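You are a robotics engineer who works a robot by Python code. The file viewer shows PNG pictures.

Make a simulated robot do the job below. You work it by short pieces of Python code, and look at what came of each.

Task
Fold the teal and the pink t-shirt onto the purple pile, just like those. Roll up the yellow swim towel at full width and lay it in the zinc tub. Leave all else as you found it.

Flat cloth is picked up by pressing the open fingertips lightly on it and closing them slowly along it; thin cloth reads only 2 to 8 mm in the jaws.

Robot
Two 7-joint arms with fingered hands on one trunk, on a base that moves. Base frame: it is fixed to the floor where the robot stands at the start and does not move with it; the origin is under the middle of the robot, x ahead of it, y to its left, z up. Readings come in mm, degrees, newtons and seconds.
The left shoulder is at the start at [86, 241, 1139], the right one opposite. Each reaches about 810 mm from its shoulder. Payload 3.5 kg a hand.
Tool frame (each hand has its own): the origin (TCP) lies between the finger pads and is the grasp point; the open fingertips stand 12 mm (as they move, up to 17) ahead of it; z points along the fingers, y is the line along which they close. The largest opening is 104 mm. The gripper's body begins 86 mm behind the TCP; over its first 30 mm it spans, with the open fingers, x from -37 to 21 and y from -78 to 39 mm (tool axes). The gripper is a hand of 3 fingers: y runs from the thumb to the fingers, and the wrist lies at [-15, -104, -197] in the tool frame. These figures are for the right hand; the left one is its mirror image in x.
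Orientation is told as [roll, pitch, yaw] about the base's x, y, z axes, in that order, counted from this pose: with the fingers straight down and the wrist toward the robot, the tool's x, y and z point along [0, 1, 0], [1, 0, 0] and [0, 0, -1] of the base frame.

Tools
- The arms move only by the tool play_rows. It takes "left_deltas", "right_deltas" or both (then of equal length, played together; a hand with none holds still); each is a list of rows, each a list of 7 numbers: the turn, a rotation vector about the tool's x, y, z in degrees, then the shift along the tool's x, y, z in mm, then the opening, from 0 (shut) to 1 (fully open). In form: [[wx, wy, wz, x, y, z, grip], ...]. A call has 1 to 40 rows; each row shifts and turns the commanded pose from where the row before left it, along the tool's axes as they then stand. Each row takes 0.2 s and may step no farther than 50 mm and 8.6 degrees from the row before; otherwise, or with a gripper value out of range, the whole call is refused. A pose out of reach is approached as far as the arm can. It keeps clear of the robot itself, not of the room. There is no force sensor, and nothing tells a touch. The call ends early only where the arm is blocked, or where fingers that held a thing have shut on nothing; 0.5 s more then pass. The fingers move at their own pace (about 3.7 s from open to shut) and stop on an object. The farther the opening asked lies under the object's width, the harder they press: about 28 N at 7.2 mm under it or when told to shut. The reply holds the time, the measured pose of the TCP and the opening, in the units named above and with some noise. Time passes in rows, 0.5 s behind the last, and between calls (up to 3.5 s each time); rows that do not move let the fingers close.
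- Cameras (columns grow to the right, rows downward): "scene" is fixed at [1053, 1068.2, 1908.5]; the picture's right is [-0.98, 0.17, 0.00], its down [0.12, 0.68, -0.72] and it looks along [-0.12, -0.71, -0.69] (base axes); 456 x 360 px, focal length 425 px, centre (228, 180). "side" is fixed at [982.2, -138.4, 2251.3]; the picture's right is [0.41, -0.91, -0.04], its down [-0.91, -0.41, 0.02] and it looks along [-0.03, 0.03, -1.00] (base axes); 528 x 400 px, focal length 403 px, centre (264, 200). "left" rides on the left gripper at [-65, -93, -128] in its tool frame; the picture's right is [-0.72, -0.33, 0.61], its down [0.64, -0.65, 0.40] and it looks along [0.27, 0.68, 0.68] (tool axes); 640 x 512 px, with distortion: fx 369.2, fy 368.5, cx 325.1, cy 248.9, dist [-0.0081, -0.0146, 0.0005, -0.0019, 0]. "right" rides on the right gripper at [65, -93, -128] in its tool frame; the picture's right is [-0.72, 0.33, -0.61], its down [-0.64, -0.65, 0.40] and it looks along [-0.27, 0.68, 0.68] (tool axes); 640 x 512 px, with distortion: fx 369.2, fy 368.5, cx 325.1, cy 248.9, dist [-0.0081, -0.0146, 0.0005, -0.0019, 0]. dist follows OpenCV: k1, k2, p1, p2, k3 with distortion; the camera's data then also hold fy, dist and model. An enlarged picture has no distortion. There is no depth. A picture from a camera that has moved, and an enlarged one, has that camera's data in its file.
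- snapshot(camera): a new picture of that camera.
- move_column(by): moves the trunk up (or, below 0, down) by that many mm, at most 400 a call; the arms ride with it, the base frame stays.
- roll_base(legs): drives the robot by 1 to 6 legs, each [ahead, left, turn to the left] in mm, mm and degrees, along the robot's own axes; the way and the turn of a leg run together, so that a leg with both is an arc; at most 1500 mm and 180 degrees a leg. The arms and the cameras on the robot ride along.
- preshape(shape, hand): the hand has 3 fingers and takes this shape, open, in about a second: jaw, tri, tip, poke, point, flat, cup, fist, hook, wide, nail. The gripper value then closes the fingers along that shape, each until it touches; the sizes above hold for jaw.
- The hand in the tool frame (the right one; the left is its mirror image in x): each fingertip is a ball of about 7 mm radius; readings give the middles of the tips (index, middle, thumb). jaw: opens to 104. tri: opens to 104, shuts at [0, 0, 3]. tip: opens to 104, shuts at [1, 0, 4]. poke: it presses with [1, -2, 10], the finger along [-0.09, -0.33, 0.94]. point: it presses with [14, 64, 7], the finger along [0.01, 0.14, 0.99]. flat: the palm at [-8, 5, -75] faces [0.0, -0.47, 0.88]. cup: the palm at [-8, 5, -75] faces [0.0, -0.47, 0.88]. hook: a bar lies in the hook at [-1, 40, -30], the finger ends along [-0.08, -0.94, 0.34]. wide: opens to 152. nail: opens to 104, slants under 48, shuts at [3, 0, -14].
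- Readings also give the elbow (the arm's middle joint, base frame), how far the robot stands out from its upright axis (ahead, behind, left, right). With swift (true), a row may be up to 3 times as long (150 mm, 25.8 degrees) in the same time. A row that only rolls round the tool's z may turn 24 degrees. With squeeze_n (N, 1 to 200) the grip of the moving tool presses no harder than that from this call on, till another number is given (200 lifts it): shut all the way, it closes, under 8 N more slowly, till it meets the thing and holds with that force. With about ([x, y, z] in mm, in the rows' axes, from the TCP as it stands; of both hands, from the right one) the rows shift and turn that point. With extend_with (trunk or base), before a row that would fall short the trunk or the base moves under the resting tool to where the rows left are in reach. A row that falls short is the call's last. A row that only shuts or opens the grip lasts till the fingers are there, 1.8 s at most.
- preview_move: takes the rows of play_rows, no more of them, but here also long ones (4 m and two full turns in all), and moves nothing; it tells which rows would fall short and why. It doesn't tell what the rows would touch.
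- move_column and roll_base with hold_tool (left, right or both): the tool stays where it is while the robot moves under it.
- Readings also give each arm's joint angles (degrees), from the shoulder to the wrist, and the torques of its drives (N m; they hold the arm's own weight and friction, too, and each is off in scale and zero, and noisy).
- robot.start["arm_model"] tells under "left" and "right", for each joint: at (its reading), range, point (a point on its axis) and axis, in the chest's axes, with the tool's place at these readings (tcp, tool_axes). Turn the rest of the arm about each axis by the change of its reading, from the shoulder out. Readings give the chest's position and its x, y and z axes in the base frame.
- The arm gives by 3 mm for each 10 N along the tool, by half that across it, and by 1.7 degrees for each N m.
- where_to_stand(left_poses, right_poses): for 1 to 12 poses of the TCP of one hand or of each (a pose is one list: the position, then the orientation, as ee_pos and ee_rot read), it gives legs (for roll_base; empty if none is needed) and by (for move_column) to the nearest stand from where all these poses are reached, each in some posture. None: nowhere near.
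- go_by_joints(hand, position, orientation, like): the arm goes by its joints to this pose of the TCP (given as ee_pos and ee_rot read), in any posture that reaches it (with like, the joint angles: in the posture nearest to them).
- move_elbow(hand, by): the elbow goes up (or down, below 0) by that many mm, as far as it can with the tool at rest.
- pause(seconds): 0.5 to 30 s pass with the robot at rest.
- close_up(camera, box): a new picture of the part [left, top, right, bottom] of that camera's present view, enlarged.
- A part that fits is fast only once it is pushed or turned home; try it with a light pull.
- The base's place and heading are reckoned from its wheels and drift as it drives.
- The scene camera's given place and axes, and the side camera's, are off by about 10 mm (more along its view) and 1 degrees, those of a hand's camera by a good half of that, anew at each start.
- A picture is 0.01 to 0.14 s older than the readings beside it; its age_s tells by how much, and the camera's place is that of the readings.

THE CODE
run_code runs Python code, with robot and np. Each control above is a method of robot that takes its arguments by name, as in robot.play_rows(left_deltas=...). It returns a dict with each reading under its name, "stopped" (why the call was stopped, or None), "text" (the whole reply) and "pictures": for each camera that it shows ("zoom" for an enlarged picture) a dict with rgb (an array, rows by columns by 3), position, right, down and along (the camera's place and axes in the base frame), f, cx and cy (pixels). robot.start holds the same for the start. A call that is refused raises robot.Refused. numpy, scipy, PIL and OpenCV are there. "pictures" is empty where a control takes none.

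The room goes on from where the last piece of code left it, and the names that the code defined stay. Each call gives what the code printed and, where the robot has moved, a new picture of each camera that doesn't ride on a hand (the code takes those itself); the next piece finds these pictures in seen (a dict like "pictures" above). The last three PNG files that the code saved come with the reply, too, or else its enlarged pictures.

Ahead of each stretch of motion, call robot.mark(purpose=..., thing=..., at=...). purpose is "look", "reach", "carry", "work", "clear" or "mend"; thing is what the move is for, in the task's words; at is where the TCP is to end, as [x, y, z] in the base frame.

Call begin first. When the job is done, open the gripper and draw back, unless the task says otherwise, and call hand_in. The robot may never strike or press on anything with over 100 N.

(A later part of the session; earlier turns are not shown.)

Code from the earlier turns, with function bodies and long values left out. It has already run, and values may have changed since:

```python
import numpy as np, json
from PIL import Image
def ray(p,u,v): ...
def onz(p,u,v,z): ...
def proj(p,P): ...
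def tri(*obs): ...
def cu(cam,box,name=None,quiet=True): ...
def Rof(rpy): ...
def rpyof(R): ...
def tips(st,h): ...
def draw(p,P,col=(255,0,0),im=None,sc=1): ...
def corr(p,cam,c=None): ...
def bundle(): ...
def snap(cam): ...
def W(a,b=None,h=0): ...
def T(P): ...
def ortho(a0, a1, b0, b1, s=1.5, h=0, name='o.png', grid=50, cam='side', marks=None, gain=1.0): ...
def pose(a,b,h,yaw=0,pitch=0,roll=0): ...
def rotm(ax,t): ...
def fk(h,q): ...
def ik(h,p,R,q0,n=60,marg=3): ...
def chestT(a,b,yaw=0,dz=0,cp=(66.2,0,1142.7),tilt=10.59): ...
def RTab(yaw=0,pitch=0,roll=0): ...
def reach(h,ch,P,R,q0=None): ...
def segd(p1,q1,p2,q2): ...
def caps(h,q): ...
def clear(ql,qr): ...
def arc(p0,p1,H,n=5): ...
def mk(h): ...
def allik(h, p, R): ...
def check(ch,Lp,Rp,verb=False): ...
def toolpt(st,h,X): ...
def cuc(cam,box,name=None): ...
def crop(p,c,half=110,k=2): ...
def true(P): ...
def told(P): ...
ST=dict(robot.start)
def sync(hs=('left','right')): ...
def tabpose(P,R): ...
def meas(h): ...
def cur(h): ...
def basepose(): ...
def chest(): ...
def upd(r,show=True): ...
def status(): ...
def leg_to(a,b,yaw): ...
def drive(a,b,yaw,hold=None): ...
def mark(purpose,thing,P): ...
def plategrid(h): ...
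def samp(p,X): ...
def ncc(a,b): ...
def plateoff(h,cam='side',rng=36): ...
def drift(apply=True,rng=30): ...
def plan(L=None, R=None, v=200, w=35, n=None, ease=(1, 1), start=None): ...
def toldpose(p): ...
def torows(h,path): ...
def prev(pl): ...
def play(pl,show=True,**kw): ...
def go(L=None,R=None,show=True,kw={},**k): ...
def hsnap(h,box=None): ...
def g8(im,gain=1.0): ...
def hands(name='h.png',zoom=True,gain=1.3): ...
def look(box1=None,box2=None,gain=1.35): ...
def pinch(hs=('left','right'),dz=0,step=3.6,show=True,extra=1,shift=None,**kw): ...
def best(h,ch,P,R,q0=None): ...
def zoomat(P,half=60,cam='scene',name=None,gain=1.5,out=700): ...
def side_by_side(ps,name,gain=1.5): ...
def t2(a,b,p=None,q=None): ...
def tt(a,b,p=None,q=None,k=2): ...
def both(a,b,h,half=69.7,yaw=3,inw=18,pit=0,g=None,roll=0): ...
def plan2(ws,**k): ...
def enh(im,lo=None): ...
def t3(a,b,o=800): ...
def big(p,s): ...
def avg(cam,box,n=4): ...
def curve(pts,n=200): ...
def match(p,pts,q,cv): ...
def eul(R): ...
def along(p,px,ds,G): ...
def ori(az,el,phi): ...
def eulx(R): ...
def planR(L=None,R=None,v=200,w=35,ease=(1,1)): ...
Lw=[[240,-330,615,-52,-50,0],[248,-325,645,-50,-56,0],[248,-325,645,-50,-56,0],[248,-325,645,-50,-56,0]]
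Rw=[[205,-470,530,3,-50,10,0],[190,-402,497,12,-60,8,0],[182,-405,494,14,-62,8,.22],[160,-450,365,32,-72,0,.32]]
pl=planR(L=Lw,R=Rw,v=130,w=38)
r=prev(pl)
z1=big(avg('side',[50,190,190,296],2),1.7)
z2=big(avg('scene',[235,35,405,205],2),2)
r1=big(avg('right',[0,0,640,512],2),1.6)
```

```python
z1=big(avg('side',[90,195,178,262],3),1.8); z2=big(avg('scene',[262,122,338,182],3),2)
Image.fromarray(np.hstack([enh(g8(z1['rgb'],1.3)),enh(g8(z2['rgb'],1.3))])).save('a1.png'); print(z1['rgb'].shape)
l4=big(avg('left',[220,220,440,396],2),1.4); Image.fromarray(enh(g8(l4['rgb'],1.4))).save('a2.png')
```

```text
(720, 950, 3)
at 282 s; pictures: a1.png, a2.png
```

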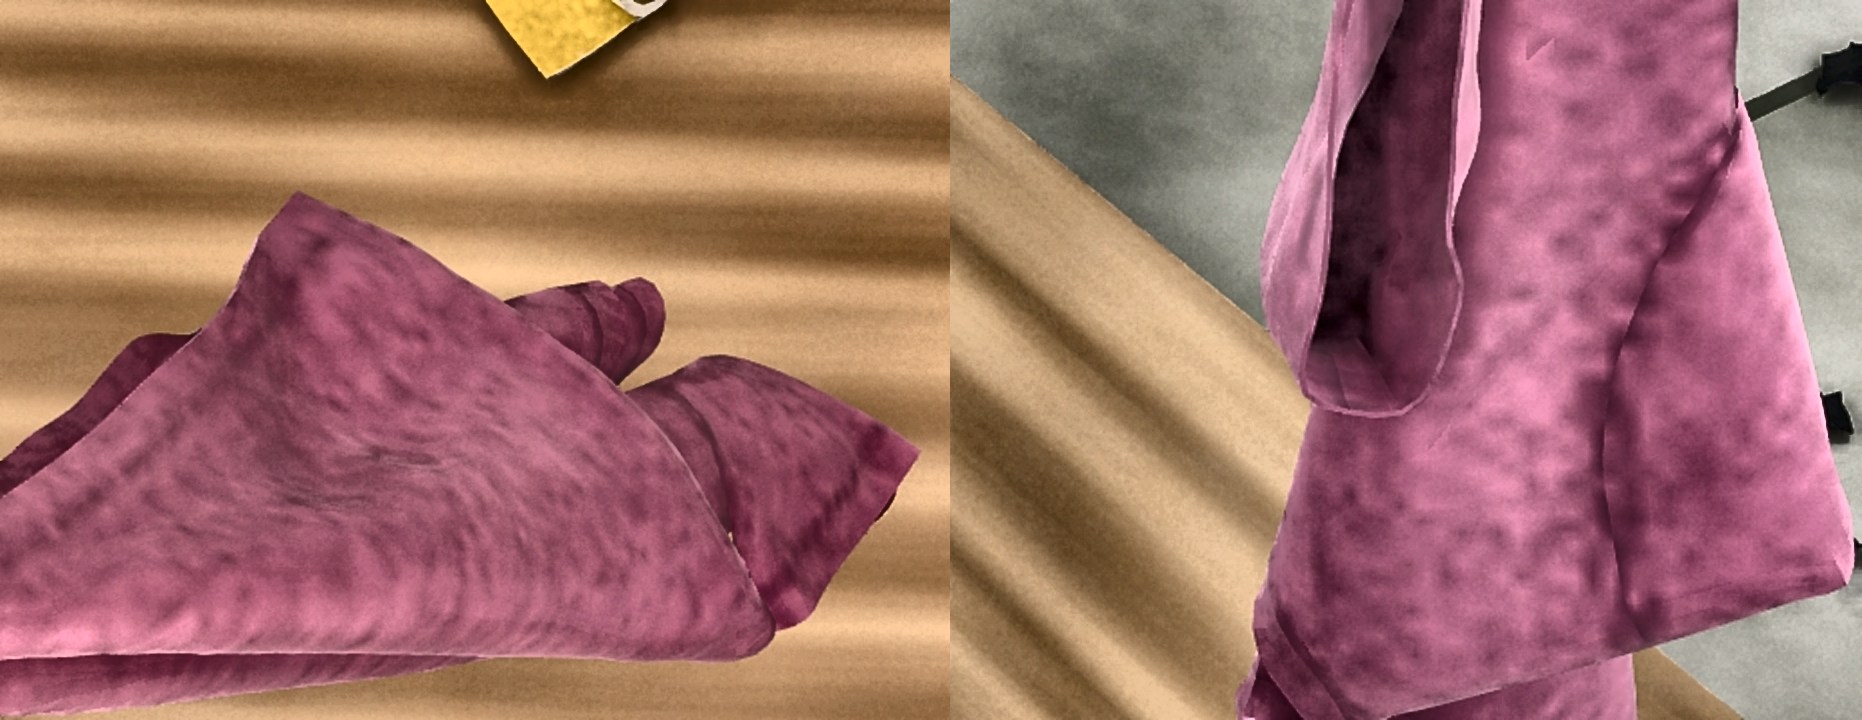

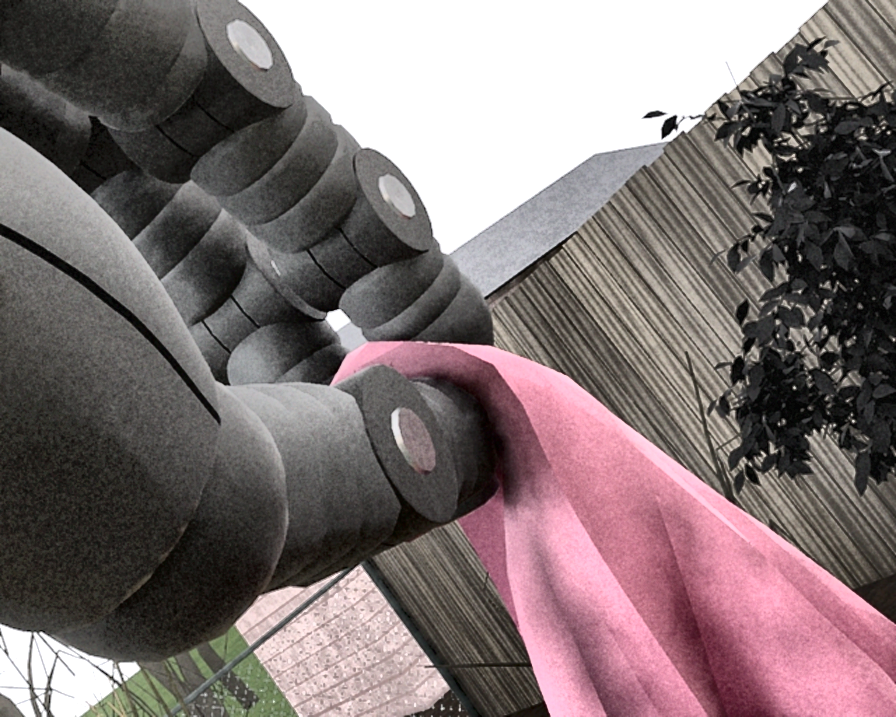

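```python
G=meas('left')[:3]
for a,b in (((298,192),(1365-950,412)),((298,192),(1320-950,404)),((262,232),(1312-950,350)),((770,635),(1265-950,250))):
    X,r_=tri((z1,*a),(z2,*b)); print(a,b,T(X).round(),r_,round(np.linalg.norm(T(X)-G)))
hem=[(1385-950,0),(1340-950,130),(1328-950,240),(1312-950,340),(1302-950,385),(1320-950,404),(1365-950,412)]
match(z1,[(298,192),(262,232),(240,280),(200,330),(120,405),(30,470)],z2,hem)
print('seam'); match(z1,[(400,238),(500,297),(630,392),(700,480),(770,620)],z2,[(1302-950,385),(1275-950,340),(1262-950,280),(1265-950,230),(1290-950,160)])
match(z1,[(630,392),(700,480),(770,620),(740,655)],r1,[(380,580),(365,605),(330,645),(270,660),(235,672)])
ch=chest(); q0=np.array(ST['right_joint angles'])
for P in ([315,-322,400],):
  for az,el,phi in [(90,0,0),(90,0,-90),(100,20,-90),(80,20,-90),(110,10,-90),(120,0,0),(140,0,0),(160,0,0),(70,25,-90)]:
    R=ori(az,el,phi if phi else 180); q,mg,sh=best('right',ch,np.array(P,float),R,q0); print((az,el,phi),eul(R),np.round(q),round(mg),round(sh))
```

```text
(298, 192) (415, 412) [ 317. -303.  367.] [5.1, 5.1] 288
(298, 192) (370, 404) [ 321. -307.  370.] [0.5, 0.5] 286
(262, 232) (362, 350) [ 317. -308.  385.] [5.6, 5.6] 270
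(770, 635) (315, 250) [ 214. -417.  297.] [17.2, 17.2] 362
(298, 192) [357. 363.] [ 322. -311.  379.] 0.0
(262, 232) [382. 203.] [ 314. -318.  416.] 0.0
(240, 280) [410.  71.] [ 304. -324.  444.] 0.0
(200, 330) [435.   0.] [ 296. -324.  460.] 6.0
(120, 405) [435.   0.] [ 289. -315.  467.] 29.8
(30, 470) [435.   0.] [ 284. -305.  475.] 52.6
seam
(400, 238) [337. 359.] [ 309. -330.  361.] 0.0
(500, 297) [329. 346.] [ 293. -350.  344.] 0.0
(630, 392) [345. 374.] [ 265. -372.  306.] 0.0
(700, 480) [338. 165.] [ 246. -403.  342.] 0.0
(770, 620) [340. 160.] [ 215. -421.  321.] 19.8
(630, 392) [236. 672.] [ 264. -366.  277.] 7.4
(700, 480) [257. 664.] [ 239. -384.  285.] 0.0
(770, 620) [368. 600.] [ 207. -416.  324.] 0.0
(740, 655) [236. 672.] [ 192. -397.  287.] 1.8
(90, 0, 0) [-0.  0. 90.] [ 69.  -8.  -0.  76.  55. -63.  52.] 15 0
(90, 0, -90) [  0. -90.  90.] [ 91.  -8.  23.  12. 103. -87. -90.] 15 29
(100, 20, -90) [-80. -70. 180.] [  89.   -4.  -69.   12. -146.  -93.  -98.] 18 68
(80, 20, -90) [-100.  -70. -180.] [  88.   -5.  -69.   12. -143.  -83. -116.] 18 17
(110, 10, -90) [ -70.  -80. -180.] [ 88.  -8.  -5.  12. 141. -99. -81.] 15 95
(120, 0, 0) [30.  0. 90.] [ 99.  -3.  -3.  12.  91. -81.  10.] 20 20
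(140, 0, 0) [50.  0. 90.] [ 98.  -4.  -2.  12.  93. -99.  10.] 16 97
(160, 0, 0) [70.  0. 90.] [ 106.   -2. -112.   12. -157. -111.    1.] 4 165
(70, 25, -90) [-110.  -65. -180.] [  86.   -7.  -62.   12. -144.  -82. -127.] 16 2
at 282 s; pictures: none, as the robot has not moved
```

```python
Rg=ori(95,24,-90); e=eulx(Rg); e1=eulx(ori(65,0,-90))
Lw=[[220,-315,645,-62,-56,0],[172,-298,645,-80,-56,0]]
Rw=[[215,-480,352,*e1,.34],[246,-405,345,*e,.4]]
print(check(chest(),[np.array(x[:6],float) for x in Lw]+[np.array(Lw[-1],float)],[np.array(x[:6],float) for x in Rw]+[np.r_[235,-322,388,e]],True))
pl=planR(L=Lw,R=Rw,v=110,w=32); r=prev(pl)
r=prev(planR(L=Lw+[Lw[-1]],R=Rw+[[235,-320,390,*e,.4]],v=110,w=32))
```

```text
[108.  -3.   1.  66.  59. -79. -15.] 20 0 [  66.   52.  -58.   92. -148.  -44. -131.] 16 0 clr 296
[111.  -6.  15.  59.  69. -92. -23.] 17 0 [  79.    8.  -69.   26. -143.  -95. -105.] 20 0 clr 290
[111.  -6.  15.  59.  69. -92. -23.] 17 0 [  79.    5.  -64.   39. -148.  -81. -113.] 16 0 clr 224
(0, 15, 223, 26, 92)
rows 14 every row is in reach
left fingertips at the last pose, as now bent (base frame): [[574.0, 199.0, 1451.0], [588.0, 211.0, 1451.0], [574.0, 210.0, 1442.0]]
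right fingertips at the last pose, as now bent (base frame): [[685.0, 138.0, 1169.0], [700.0, 147.0, 1170.0], [681.0, 157.0, 1126.0]]
rows 19 every row is in reach
left fingertips at the last pose, as now bent (base frame): [[574.0, 199.0, 1451.0], [588.0, 211.0, 1451.0], [574.0, 210.0, 1441.0]]
right fingertips at the last pose, as now bent (base frame): [[638.0, 210.0, 1215.0], [653.0, 219.0, 1215.0], [634.0, 229.0, 1171.0]]
at 282 s; pictures: scene, side
```

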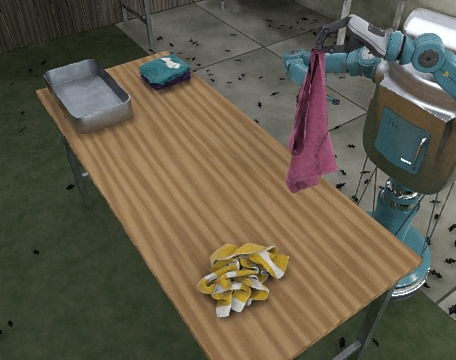

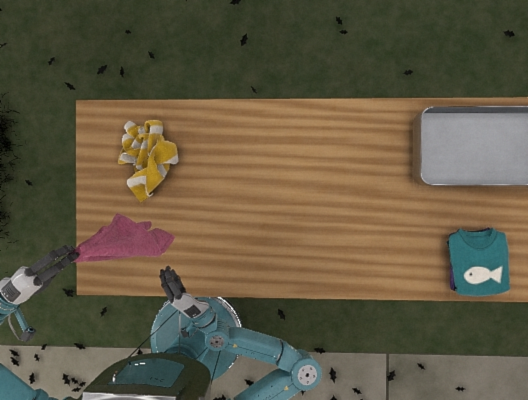

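```python
mark('reach','pink t-shirt true hem corner',[246,-405,345]); play(pl,squeeze_n=10)
print('elbow',T(true(ST['right_elbow'])))
```

```text
left [ 172.3 -300.7  646.3  -80.2  -56.    -0.1] dev [ 0.3 -2.7  1.3] w 3.9 tipz [4.4, 2.7, 2.3] q [122, 24, -52, 58, 134, -58, -31]
right [ 246.1 -404.9  346.2  -85.1  -66.  -179.9] dev [0.1 0.1 1.2] w 39.9 tipz [4.4, 4.4, 2.7] q [71, -2, -9, 26, -22, 94, 88]
t 285.5 base [-359.2 -325.    -0.9] chest z 1146.5
elbow [  -2.3 -559.2  217. ]
at 286 s; pictures: scene, side
```

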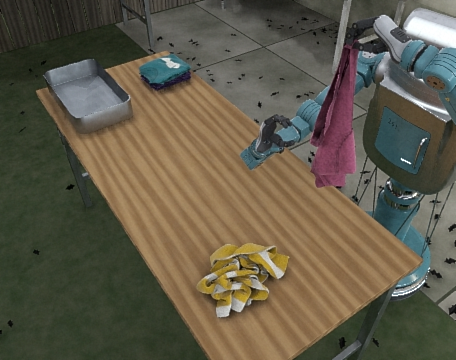

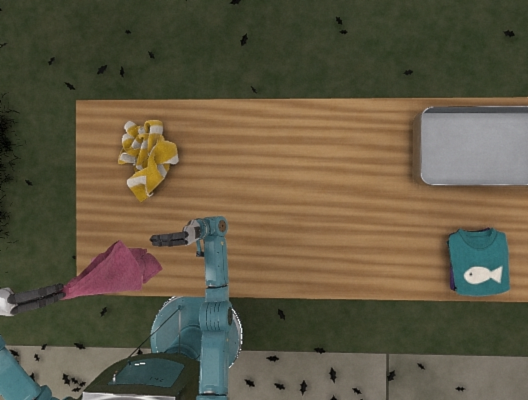

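```python
z1=big(avg('side',[75,215,163,282],3),1.8); z2=big(avg('scene',[275,110,351,170],3),2)
Image.fromarray(np.hstack([enh(g8(z1['rgb'],1.3)),enh(g8(z2['rgb'],1.3))])).save('a1.png'); print(z1['rgb'].shape)
r1=big(avg('right',[40,150,440,470],2),1.6); Image.fromarray(enh(g8(r1['rgb'],1.4))).save('a2.png')
```

```text
(720, 950, 3)
at 288 s; pictures: a1.png, a2.png
```

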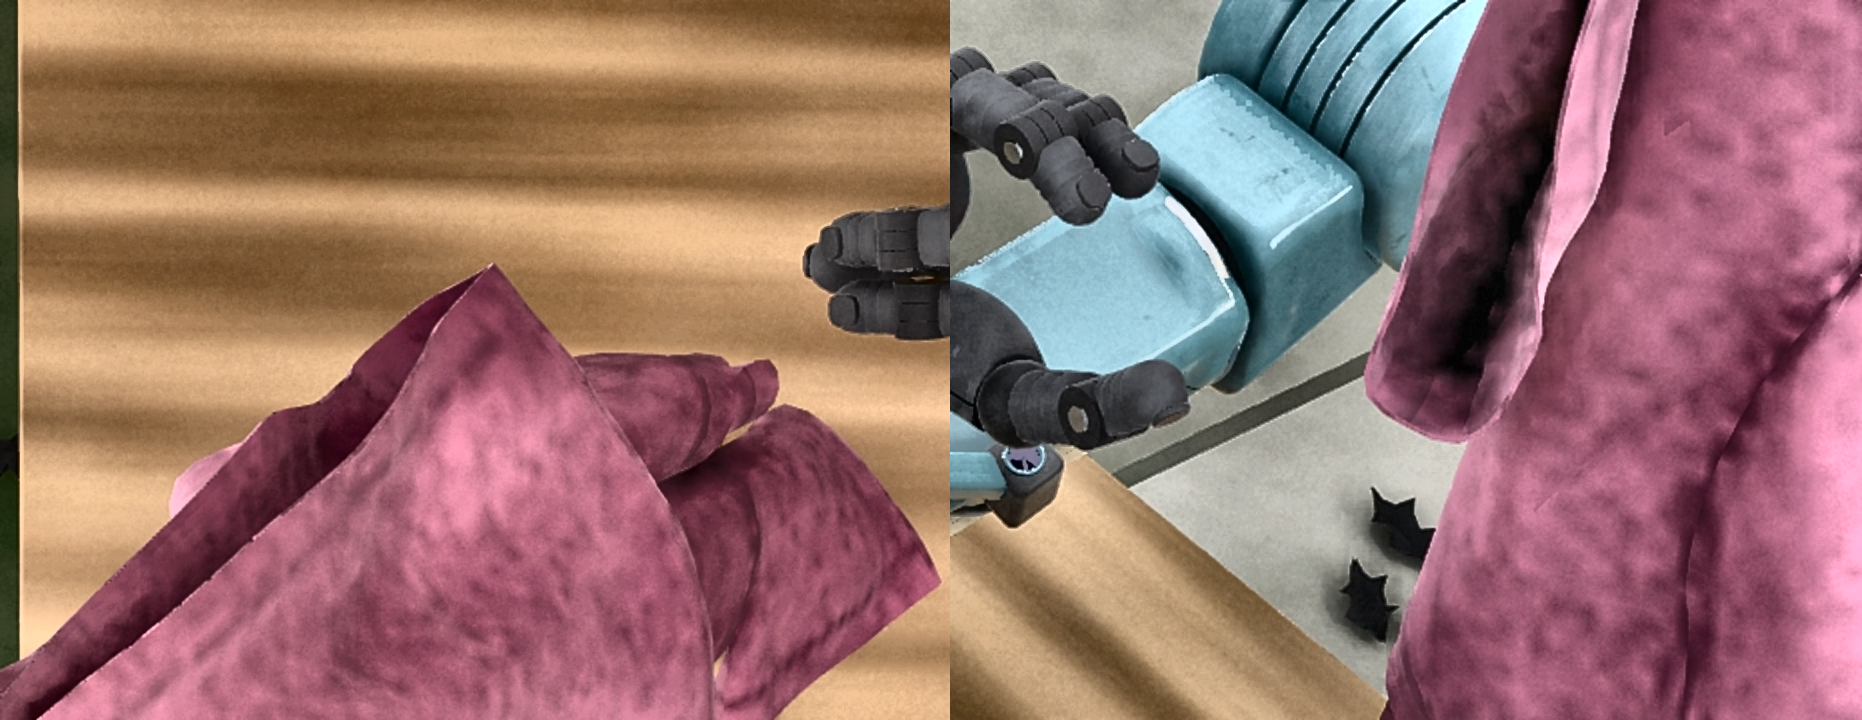

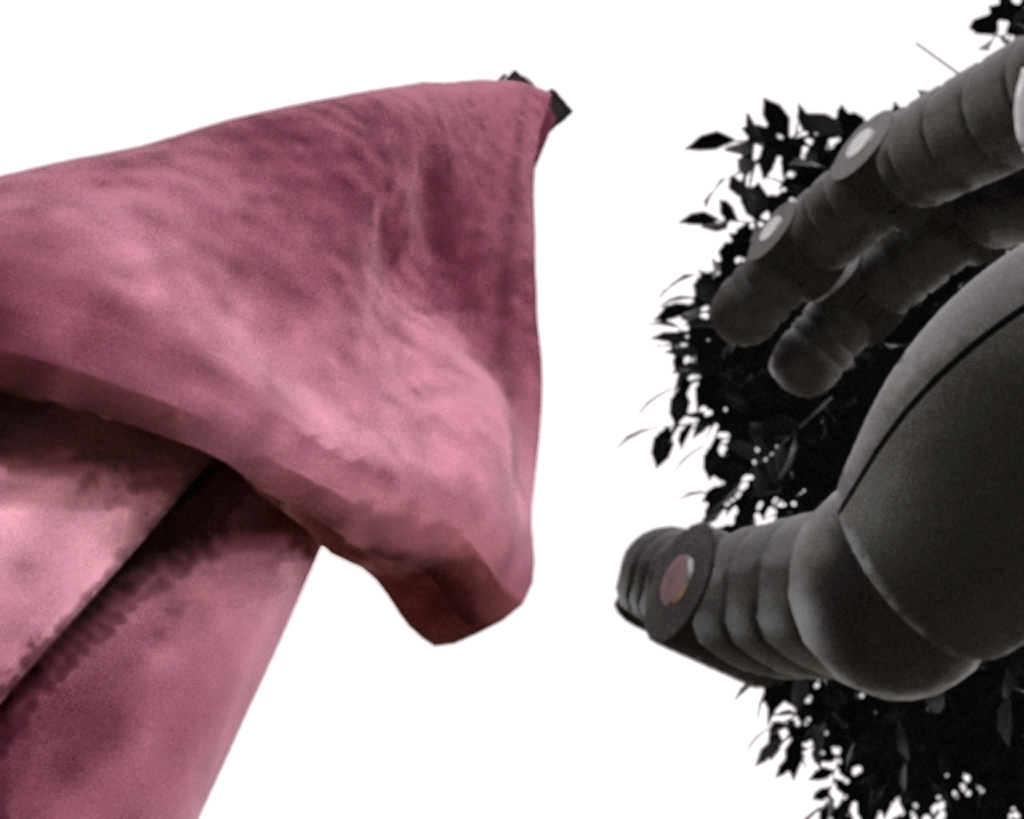

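```python
for obs in (((z1,492,264),(z2,1372-950,395)),((z1,492,264),(r1,528,595)),((z2,1372-950,395),(r1,528,595)),((z2,1465-950,440),(r1,438,643)),((z2,1415-950,430),(r1,480,627))):
    X,r_=tri(*obs); print(T(X).round(),r_)
match(r1,[(532,540),(538,440),(540,360)],z1,[(492,264),(440,320),(415,370),(370,440),(250,540)])
match(r1,[(532,540),(538,440),(540,360)],z2,[(1368-950,385),(1378-950,330),(1400-950,265),(1430-950,165),(1485-950,0)])
print('seam');match(z1,[(530,305),(575,360),(620,430)],r1,[(528,595),(440,550),(330,505),(200,440),(0,370)])
for k in ('right_fingertips',): print(ST[k])
R=RTab(*meas('right')[3:]); tips=W(meas('right')[:3])+np.array(ST['right_fingertips'])@R.T; print(T(tips).round()); print(proj(z1,tips).round(),proj(z2,tips).round()+[950,0],proj(r1,tips).round())
```

```text
[ 249. -318.  373.] [0.6, 0.6]
[ 250. -318.  374.] [1.2, 1.2]
[ 252. -316.  376.] [0.2, 0.2]
[ 241. -296.  369.] [1.0, 1.0]
[ 246. -307.  369.] [0.1, 0.1]
(532, 540) [479. 278.] [ 247. -320.  388.] 0.2
(538, 440) [436. 329.] [ 238. -322.  420.] 0.2
(540, 360) [405. 386.] [ 228. -326.  447.] 0.0
(532, 540) [427. 337.] [ 246. -323.  385.] 0.2
(538, 440) [467. 208.] [ 237. -325.  416.] 0.0
(540, 360) [507.  85.] [ 228. -328.  444.] 0.2
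seam
(530, 305) [487. 574.] [ 238. -325.  367.] 0.0
(575, 360) [435. 548.] [ 222. -333.  358.] 0.0
(620, 430) [352. 514.] [ 203. -341.  347.] 0.2
[[6.4, 26.8, 4.4], [-11.0, 28.0, 4.4], [0.6, -27.9, 2.7]]
[[ 240. -412.  372.]
 [ 258. -411.  374.]
 [ 244. -391.  322.]]
[[862. 300.]
 [857. 232.]
 [843. 261.]] [[1135.  179.]
 [1082.  202.]
 [1159.  396.]] [[737. 316.]
 [800. 364.]
 [659. 572.]]
at 288 s; pictures: none, as the robot has not moved
```

```python
Rg=ori(101,30,-92); e=eulx(Rg)
pl=planR(R=[[236,-352,356,*e,.4],[230,-316,376,*e,.38]],v=110,w=30); r=prev(pl)
if 'every row' in r['text']:
    mark('reach','pink t-shirt true hem corner',[230,-316,376]); play(pl,squeeze_n=10)
    r2=big(avg('right',[170,190,470,430],1),1.4); z2=big(avg('scene',[275,110,351,170],1),2)
    side_by_side([r2,z2],'a1.png',1.4)
```

```text
rows 7 every row is in reach
right fingertips at the last pose, as now bent (base frame): [[636.0, 208.0, 1203.0], [650.0, 218.0, 1204.0], [624.0, 232.0, 1155.0]]
left [ 172.3 -300.5  646.3  -80.1  -56.    -0.1] dev [ 0.3 -2.5  1.3] w 3.9 tipz [4.4, 2.7, 2.3] q [122, 24, -52, 58, 134, -58, -30]
right [ 229.6 -316.5  376.6  -75.1  -60.1  176.8] dev [-0.4 -0.5  0.6] w 40.0 tipz [4.4, 4.4, 2.7] q [75, -10, -27, 21, -3, 91, 83]
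t 289.5 base [-359.2 -325.    -0.9] chest z 1146.6
at 290 s; pictures: scene, side, a1.png
```

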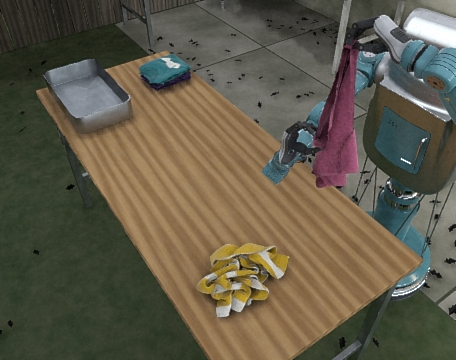

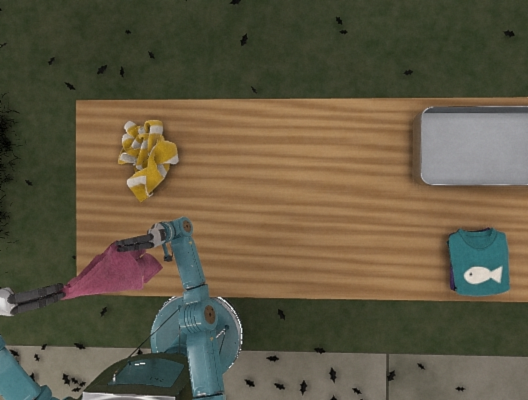

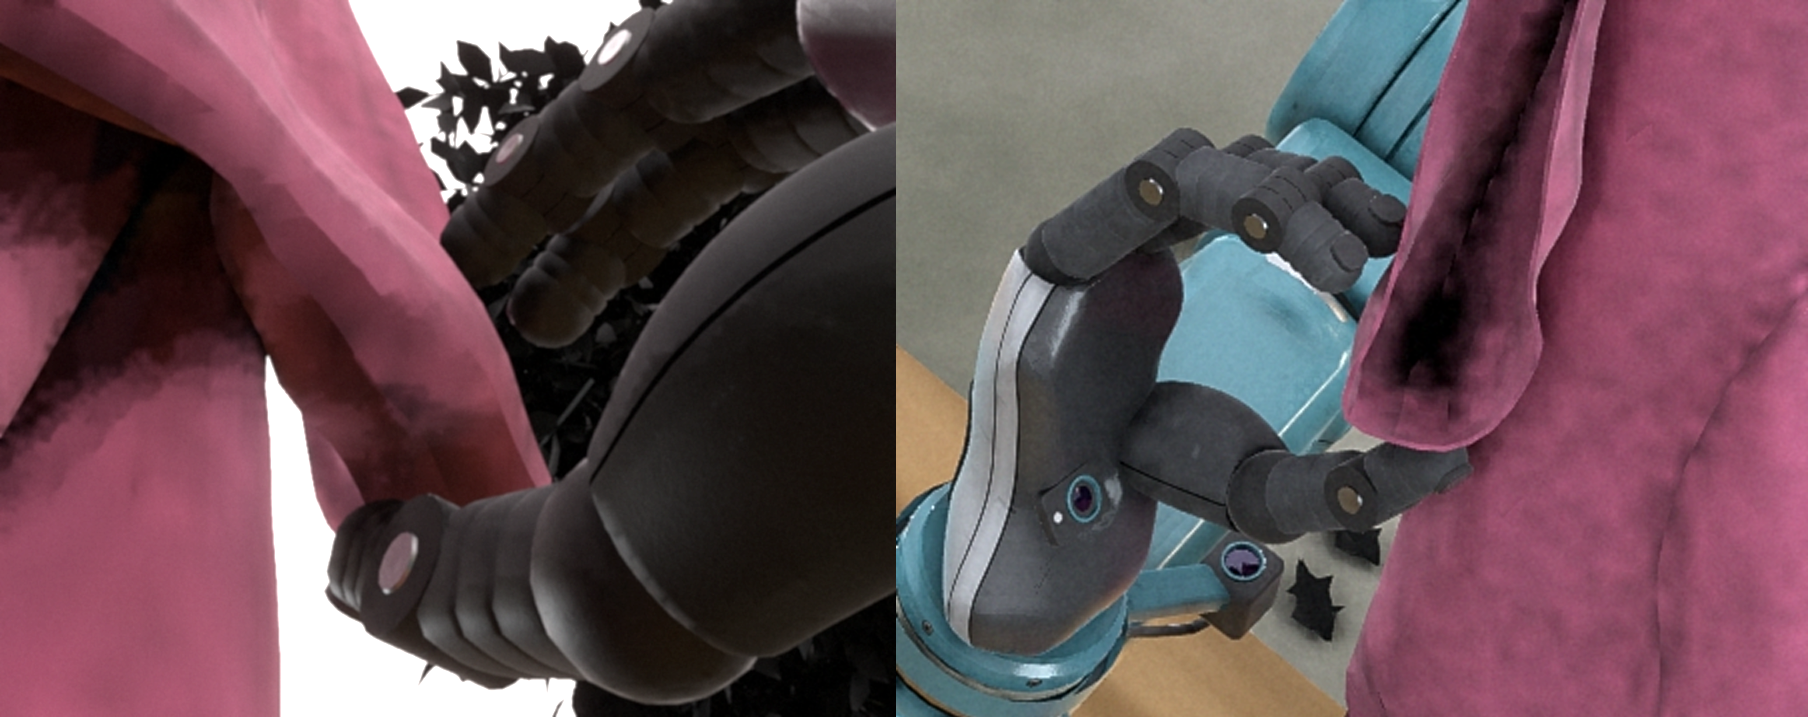

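```python
pinch(('right',),shift={'right':[-1,7,4]},extra=1,squeeze_n=10)
r2=big(avg('right',[170,190,470,430],1),1.4); z2=big(avg('scene',[275,110,351,170],1),2)
side_by_side([r2,z2],'a1.png',1.4)
```

```text
left [ 172.4 -300.4  646.2  -80.1  -56.    -0.1] dev [ 0.4 -2.4  1.2] w 3.9 tipz [4.4, 2.7, 2.3] q [122, 24, -52, 58, 134, -58, -30]
right [ 228.5 -309.1  380.1  -75.1  -60.1  176.7] dev [-0.5 -0.1  0.1] w 5.5 tipz [3.5, 3.5, 0.5] q [77, -8, -43, 22, 14, 90, 79]
t 293.6 base [-359.2 -325.    -0.9] chest z 1146.4
at 294 s; pictures: scene, side, a1.png
```

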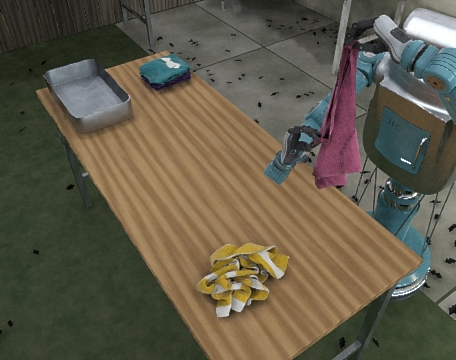

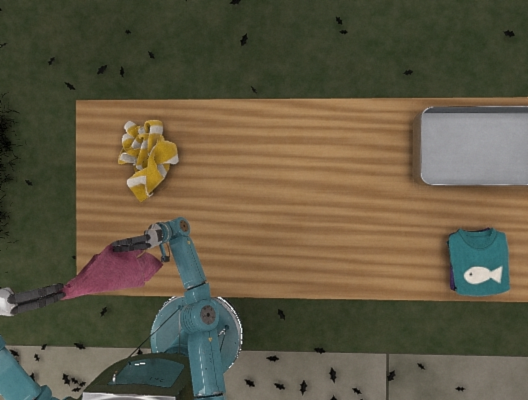

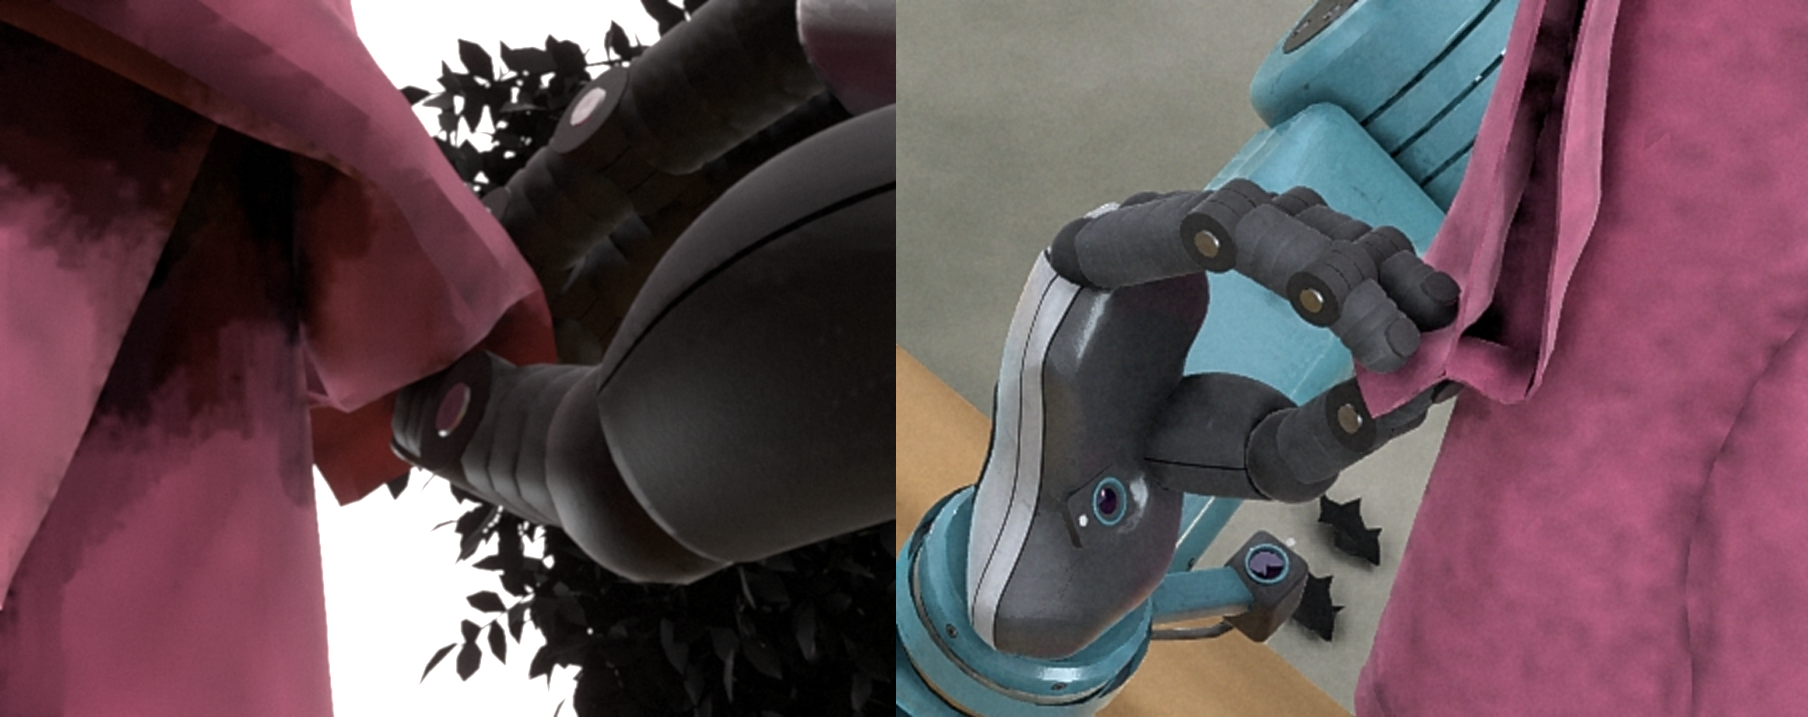

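```python
ch=chest()
for P,o in [((228,-309,380),(101,30,-92)),((240,-420,420),(50,5,-90)),((250,-480,460),(25,-5,-90)),((250,-500,470),(20,-20,-90)),((230,-540,510),(30,-55,-90)),((200,-560,510),(50,-55,-90))]:
    R=ori(*o); Q,mg,el,short=allik('right',ch[1].T@(W(np.array(P,float))-ch[0]),ch[1].T@R)
    m=(np.abs(Q[:,1])<110)&(Q[:,5]<0)
    Qs=Q[m]; idx=[np.argmin(np.abs(Qs[:,2]-t)) for t in (-20,-45,-70)]
    print(P,o,[np.round(Qs[i]).astype(int).tolist() for i in idx])
```

```text
(228, -309, 380) (101, 30, -92) [[73, -11, -21, 24, 171, -89, -96], [76, -7, -44, 24, -165, -89, -101], [80, -5, -67, 24, -142, -91, -106]]
(240, -420, 420) (50, 5, -90) [[50, 22, -21, 102, 148, -15, -95], [61, 37, -42, 102, -131, -19, -164], [81, 47, -72, 102, -100, -36, 178]]
(250, -480, 460) (25, -5, -90) [[55, 30, -22, 118, 5, -25, 42], [69, 47, -44, 118, -25, -29, 88], [89, 55, -70, 118, -37, -38, 113]]
(250, -500, 470) (20, -20, -90) [[65, 33, -20, 120, 22, -50, 31], [79, 50, -43, 120, 14, -43, 60], [101, 58, -70, 120, 4, -41, 83]]
(230, -540, 510) (30, -55, -90) [[97, 31, -20, 92, 63, -89, 9], [108, 46, -44, 92, 78, -72, 15], [124, 52, -69, 92, 89, -59, 17]]
(200, -560, 510) (50, -55, -90) [[98, 38, -20, 82, 89, -87, -9], [110, 51, -47, 82, 107, -71, -12], [127, 56, -74, 82, 123, -60, -17]]
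at 294 s; pictures: none, as the robot has not moved
```

```python
P=np.array([235,-440,430.]); res=[]
for az in range(20,70,2):
    for el in range(-30,20,2):
        Q,mg,e_,short=allik('right',ch[1].T@(W(P)-ch[0]),ch[1].T@ori(az,el,-90)); Qs=Q[(np.abs(Q[:,1])<110)&(Q[:,5]<0)]; q=Qs[np.argmin(np.abs(Qs[:,2]+35))]; res.append((abs(q[5]),az,el))
print(sorted(res)[:3]); _,az,el=min(res)
Lw=[[190,-295,610,-72,-53,0],[205,-290,560,-64,-49,0],[215,-285,520,-55,-45,0]]
Rw=[[*P,*eulx(ori(az,el,-90))],[235,-525,480,*eulx(ori(35,-30,-90))],[215,-552,520,52,-45,0]]
pl=planR(L=Lw,R=Rw,v=130,w=36); r=prev(pl)
print(np.linalg.norm(pl['left'][:,:3]-pl['right'][:,:3],axis=1).round())
```

```text
[(np.float64(0.38163287540098195), 46, -4), (np.float64(2.5194784220470807), 44, -4), (np.float64(2.575141478962207), 46, -6)]
rows 19 every row is in reach
left fingertips at the last pose, as now bent (base frame): [[613.0, 230.0, 1324.0], [620.0, 246.0, 1325.0], [606.0, 241.0, 1317.0]]
right fingertips at the last pose, as now bent (base frame): [[719.0, 9.0, 1326.0], [735.0, 5.0, 1325.0], [721.0, -2.0, 1317.0]]
[271. 270. 267. 262. 257. 252. 246. 241. 238. 236. 235. 236. 241. 247. 251. 256. 262. 266. 267.]
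at 294 s; pictures: scene, side
```

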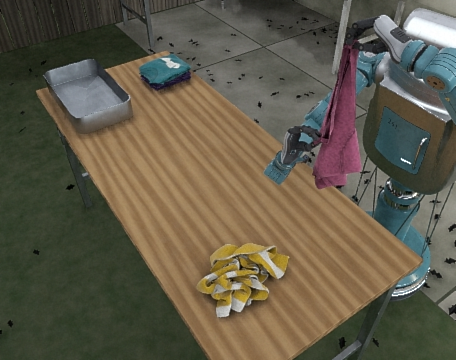

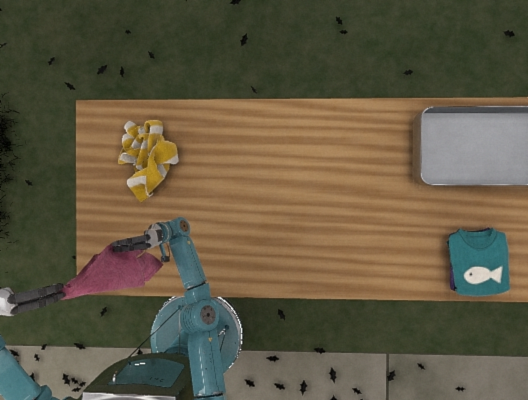

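```python
mark('work','pink t-shirt: spread it by both hem corners',[215,-552,520]); play(pl,squeeze_n=10)
z1=big(avg('side',[50,200,220,313],1),1.7); z2=big(avg('scene',[205,35,395,215],1),2)
side_by_side([z1,z2],'a1.png',1.3)
ps=hands('a2.png',zoom=False)
```

```text
left [ 215.7 -287.5  520.9  -55.   -44.7   -0.2] dev [ 0.7 -2.5  0.9] w 3.8 tipz [4.4, 2.7, 1.7] q [125, 41, -78, 90, 108, -36, 3]
right [ 214.9 -552.5  520.2   52.   -45.1   -0. ] dev [-0.1 -0.5  0.2] w 4.8 tipz [3.4, 3.6, 1.8] q [112, 56, -58, 83, 121, -54, -21]
t 298.2 base [-359.2 -325.    -0.9] chest z 1147.2
at 301 s; pictures: scene, side, a1.png, a2.png
```

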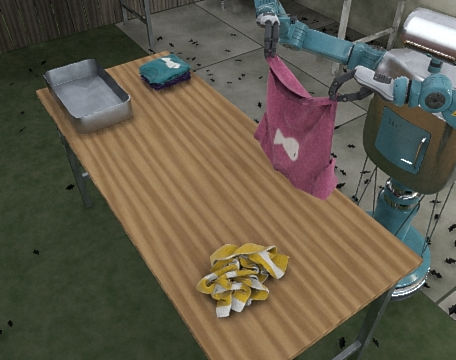

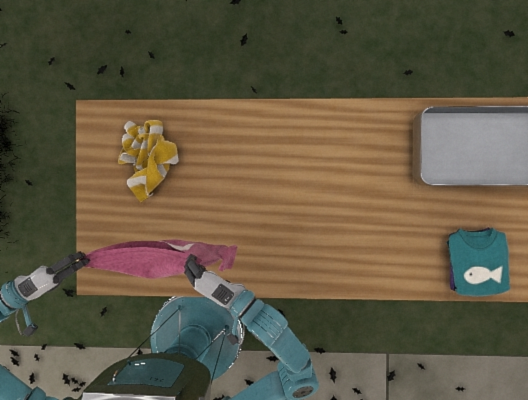

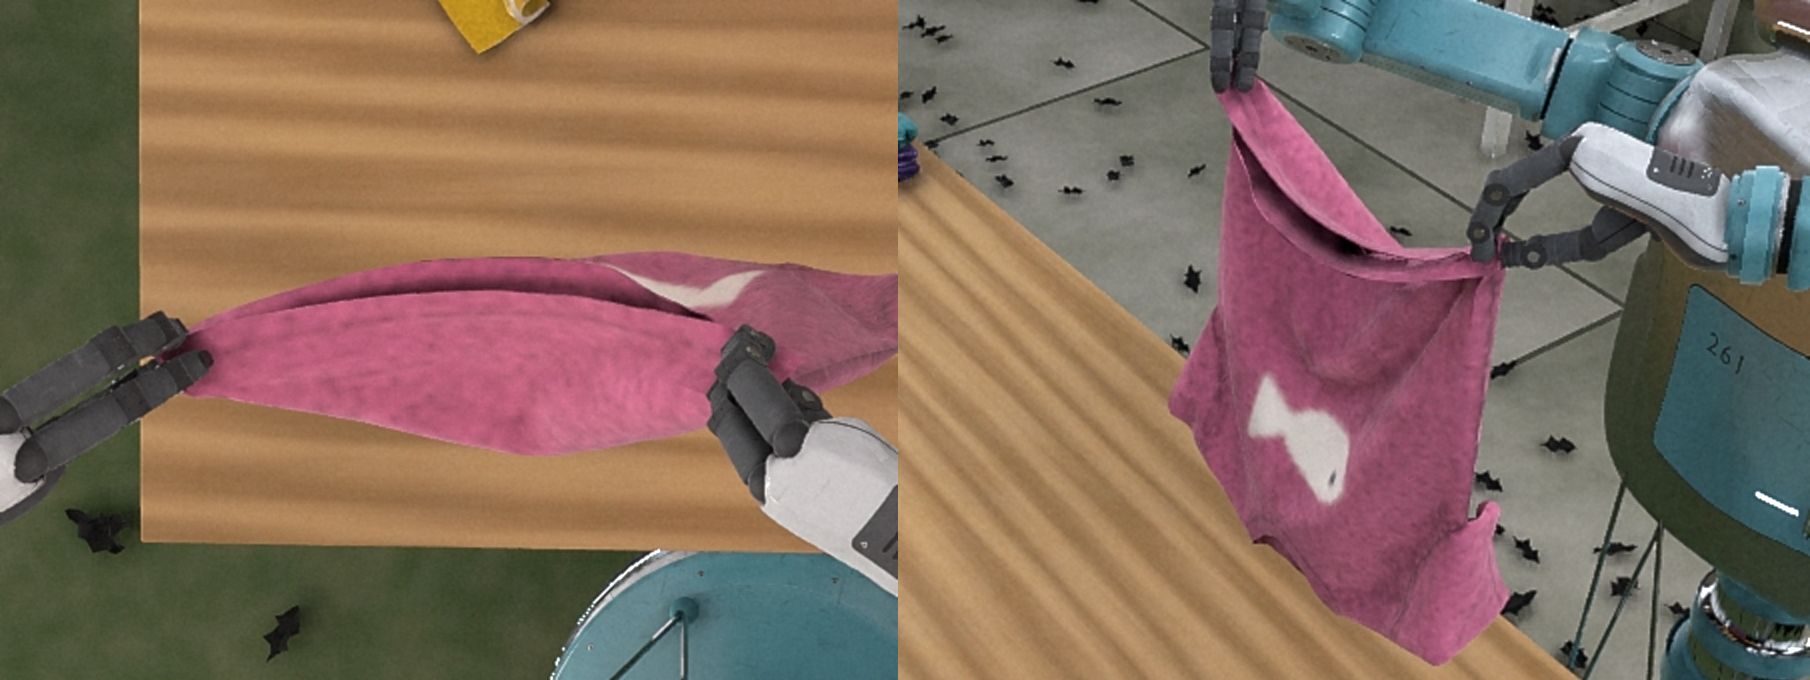

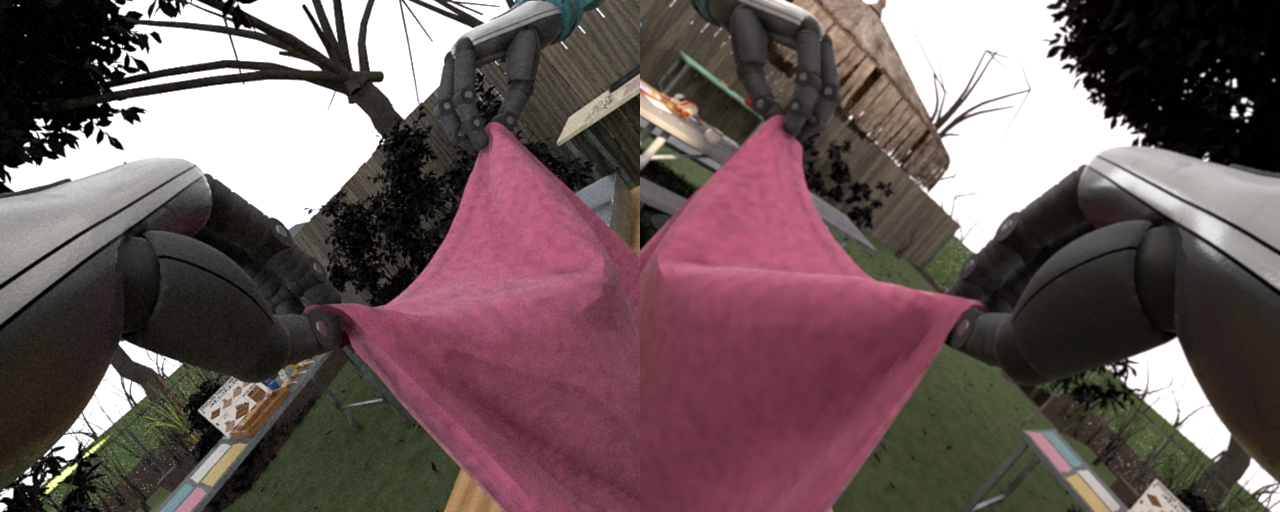

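```python
bc=-800
def hh(a,h,yw,pit,half=138,bc=bc,g=None): return [a,bc+half,h,-yw,pit,0,g],[a,bc-half,h,yw,pit,0,g]
for ab in (-420,-440):
    ws=[hh(-15,470,55,-40),hh(-15,330,58,-35),hh(90,225,60,-35),hh(195,125,60,-35),hh(290,35,60,-35)]
    L,R=zip(*ws); print(ab,check(chestT(ab,bc),[np.array(x[:6],float) for x in L],[np.array(x[:6],float) for x in R],True))
z2=big(avg('scene',[235,100,355,205],2),2); Image.fromarray(enh(g8(z2['rgb'],1.3))).save('a1.png')
```

```text
[ 83.  29.  -0. 127.  85. -97.  22.] 18 0 [ 83.  29.  -0. 127.  85. -97.  22.] 18 0 clr 232
[ 53.  53.  -5. 139.  90. -67.  10.] 48 0 [ 53.  53.  -5. 139.  90. -67.  10.] 48 0 clr 231
[ 56.  59. -37. 118.  96. -41. -19.] 68 0 [ 56.  59. -37. 118.  96. -41. -19.] 68 0 clr 231
[ 62.  45. -52.  86. 113. -38. -53.] 51 0 [ 62.  45. -52.  86. 113. -37. -53.] 51 0 clr 231
[ 69.  11. -15.  24.  93. -63. -91.] 34 0 [ 69.  12. -21.  24.  99. -61. -91.] 35 0 clr 231
-420 (0, 17, 230, 23, 139)
[ 83.  28.  -1. 123.  83. -96.  19.] 19 0 [ 83.  28.  -1. 123.  83. -96.  19.] 19 0 clr 232
[ 55.  52.  -9. 135.  90. -66.   8.] 49 0 [ 55.  52.  -9. 135.  90. -66.   8.] 49 0 clr 231
[ 55.  53. -33. 114.  94. -46. -21.] 69 0 [ 55.  53. -33. 114.  94. -46. -21.] 69 0 clr 231
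[ 66.  42. -54.  80. 117. -39. -57.] 47 0 [ 66.  42. -54.  80. 117. -39. -57.] 47 0 clr 231
[ 75.   7.   1.  12.  78. -65. -97.] 30 15 [ 75.   7.   1.  12.  78. -65. -97.] 30 15 clr 227
-440 (15, 18, 226, 12, 135)
at 302 s; pictures: a1.png
```

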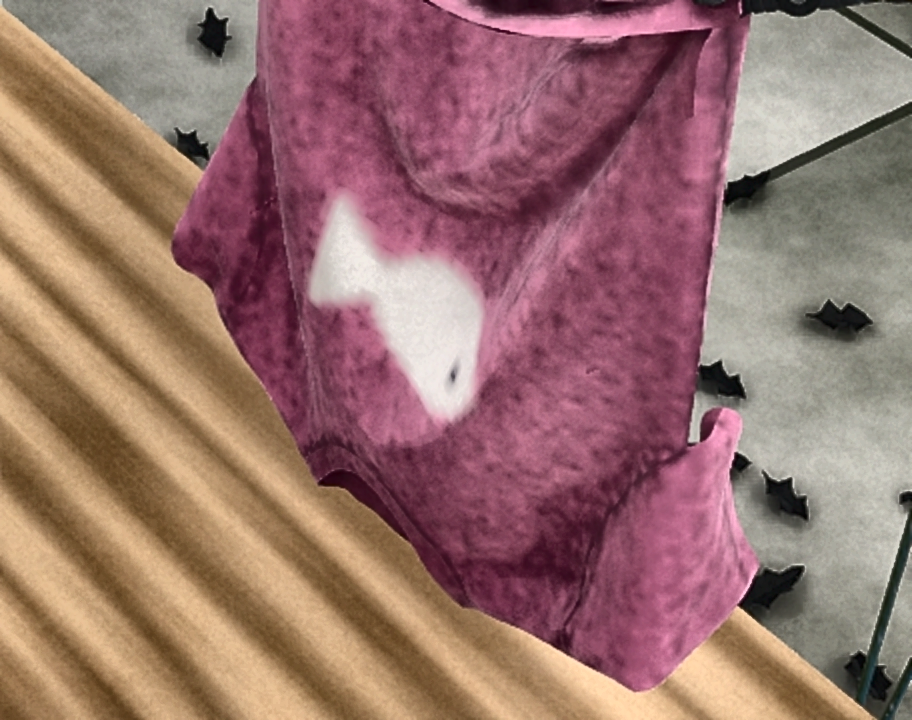

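```python
mark('carry','pink t-shirt',[160,-760,520])
drive(-415,bc,0); drift(rng=40)
```

```text
left [ 156.9 -759.3  521.1  -54.3  -44.7   -0.2] dev [0. 0. 0.] w 3.8 tipz [4.4, 2.7, 1.7] q [125, 41, -78, 90, 108, -36, 3]
right [  159.3 -1024.8   520.1    52.6   -45.1    -0. ] dev [0. 0. 0.] w 4.8 tipz [3.4, 3.6, 1.8] q [112, 56, -58, 83, 121, -54, -21]
t 304.8 base [-416.9 -806.8    0.3] chest z 1147.1
left offset (a,b) [1.8 3.1] ncc 0.80
right offset (a,b) [-2.7  5.6] ncc 0.86
turn -0.55 base [-416.5 -797.4   -0.3]
at 306 s; pictures: scene, side, 753_zoom.png, 754_zoom.png
```

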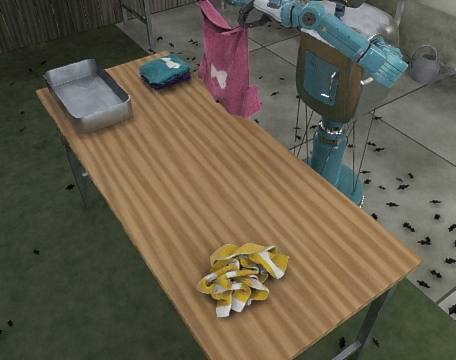

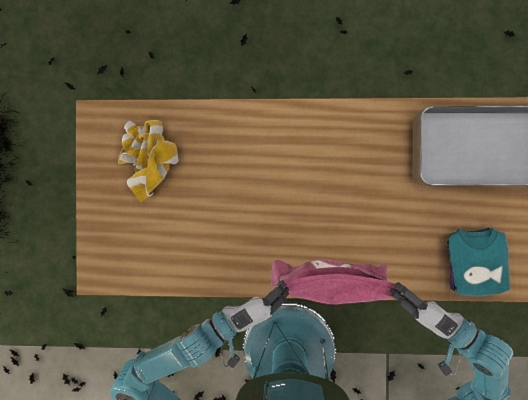

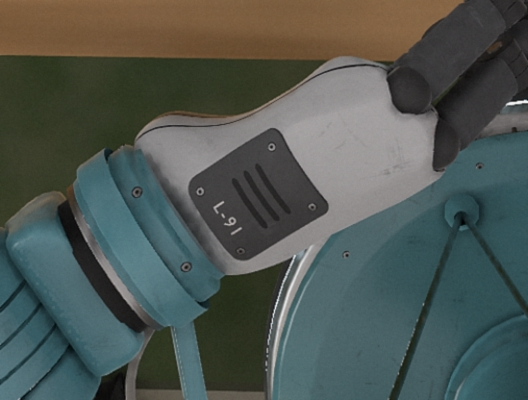

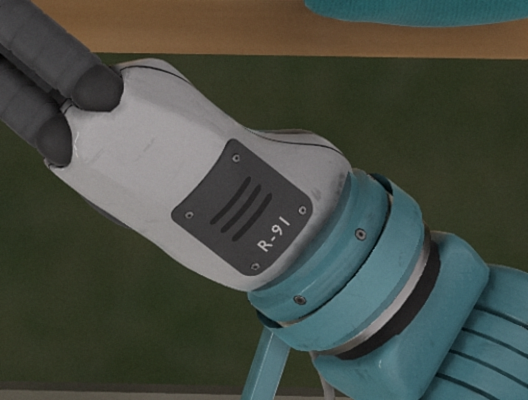

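```python
for a0,yw in ((-35,60),(-30,65)):
    ws=[hh(a0,470,yw,-38),hh(a0,335,yw,-33),hh(85,228,62,-35),hh(190,125,60,-35),hh(280,38,60,-35)]
    L,R=zip(*ws); print(check(chest(),[np.array(x[:6],float) for x in L],[np.array(x[:6],float) for x in R]))
ws=[hh(-35,480,62,-38)]; pl=plan2(ws,v=110); r=prev(pl)
if 'every row' in r['text']:
    mark('work','pink t-shirt: lay it face down',[-35,-662,480]); play(pl,squeeze_n=10)
    z1=big(avg('side',[205,255,365,376],1),1.7); z2=big(avg('scene',[205,0,355,130],1),2)
    side_by_side([z1,z2],'a1.png',1.3)
```

```text
(0, 17, 230, 32, 141)
(0, 15, 230, 32, 137)
rows 12 every row is in reach
left fingertips at the last pose, as now bent (base frame): [[548.0, -224.0, 1282.0], [558.0, -208.0, 1282.0], [543.0, -211.0, 1276.0]]
right fingertips at the last pose, as now bent (base frame): [[661.0, -453.0, 1284.0], [678.0, -454.0, 1283.0], [667.0, -464.0, 1276.0]]
left [ -35.1 -663.5  479.9  -62.   -38.1    0.1] dev [-0.1 -1.5 -0.1] w 3.8 tipz [4.4, 2.7, 1.7] q [128, 73, -68, 124, 124, -47, 4]
right [ -34.8 -939.2  479.6   61.8  -38.3    0. ] dev [ 0.2 -1.2 -0.4] w 4.8 tipz [3.4, 3.6, 1.8] q [116, 70, -56, 123, 121, -50, 5]
t 309.5 base [-416.6 -797.9   -0.4] chest z 1148.4
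at 311 s; pictures: scene, side, a1.png
```

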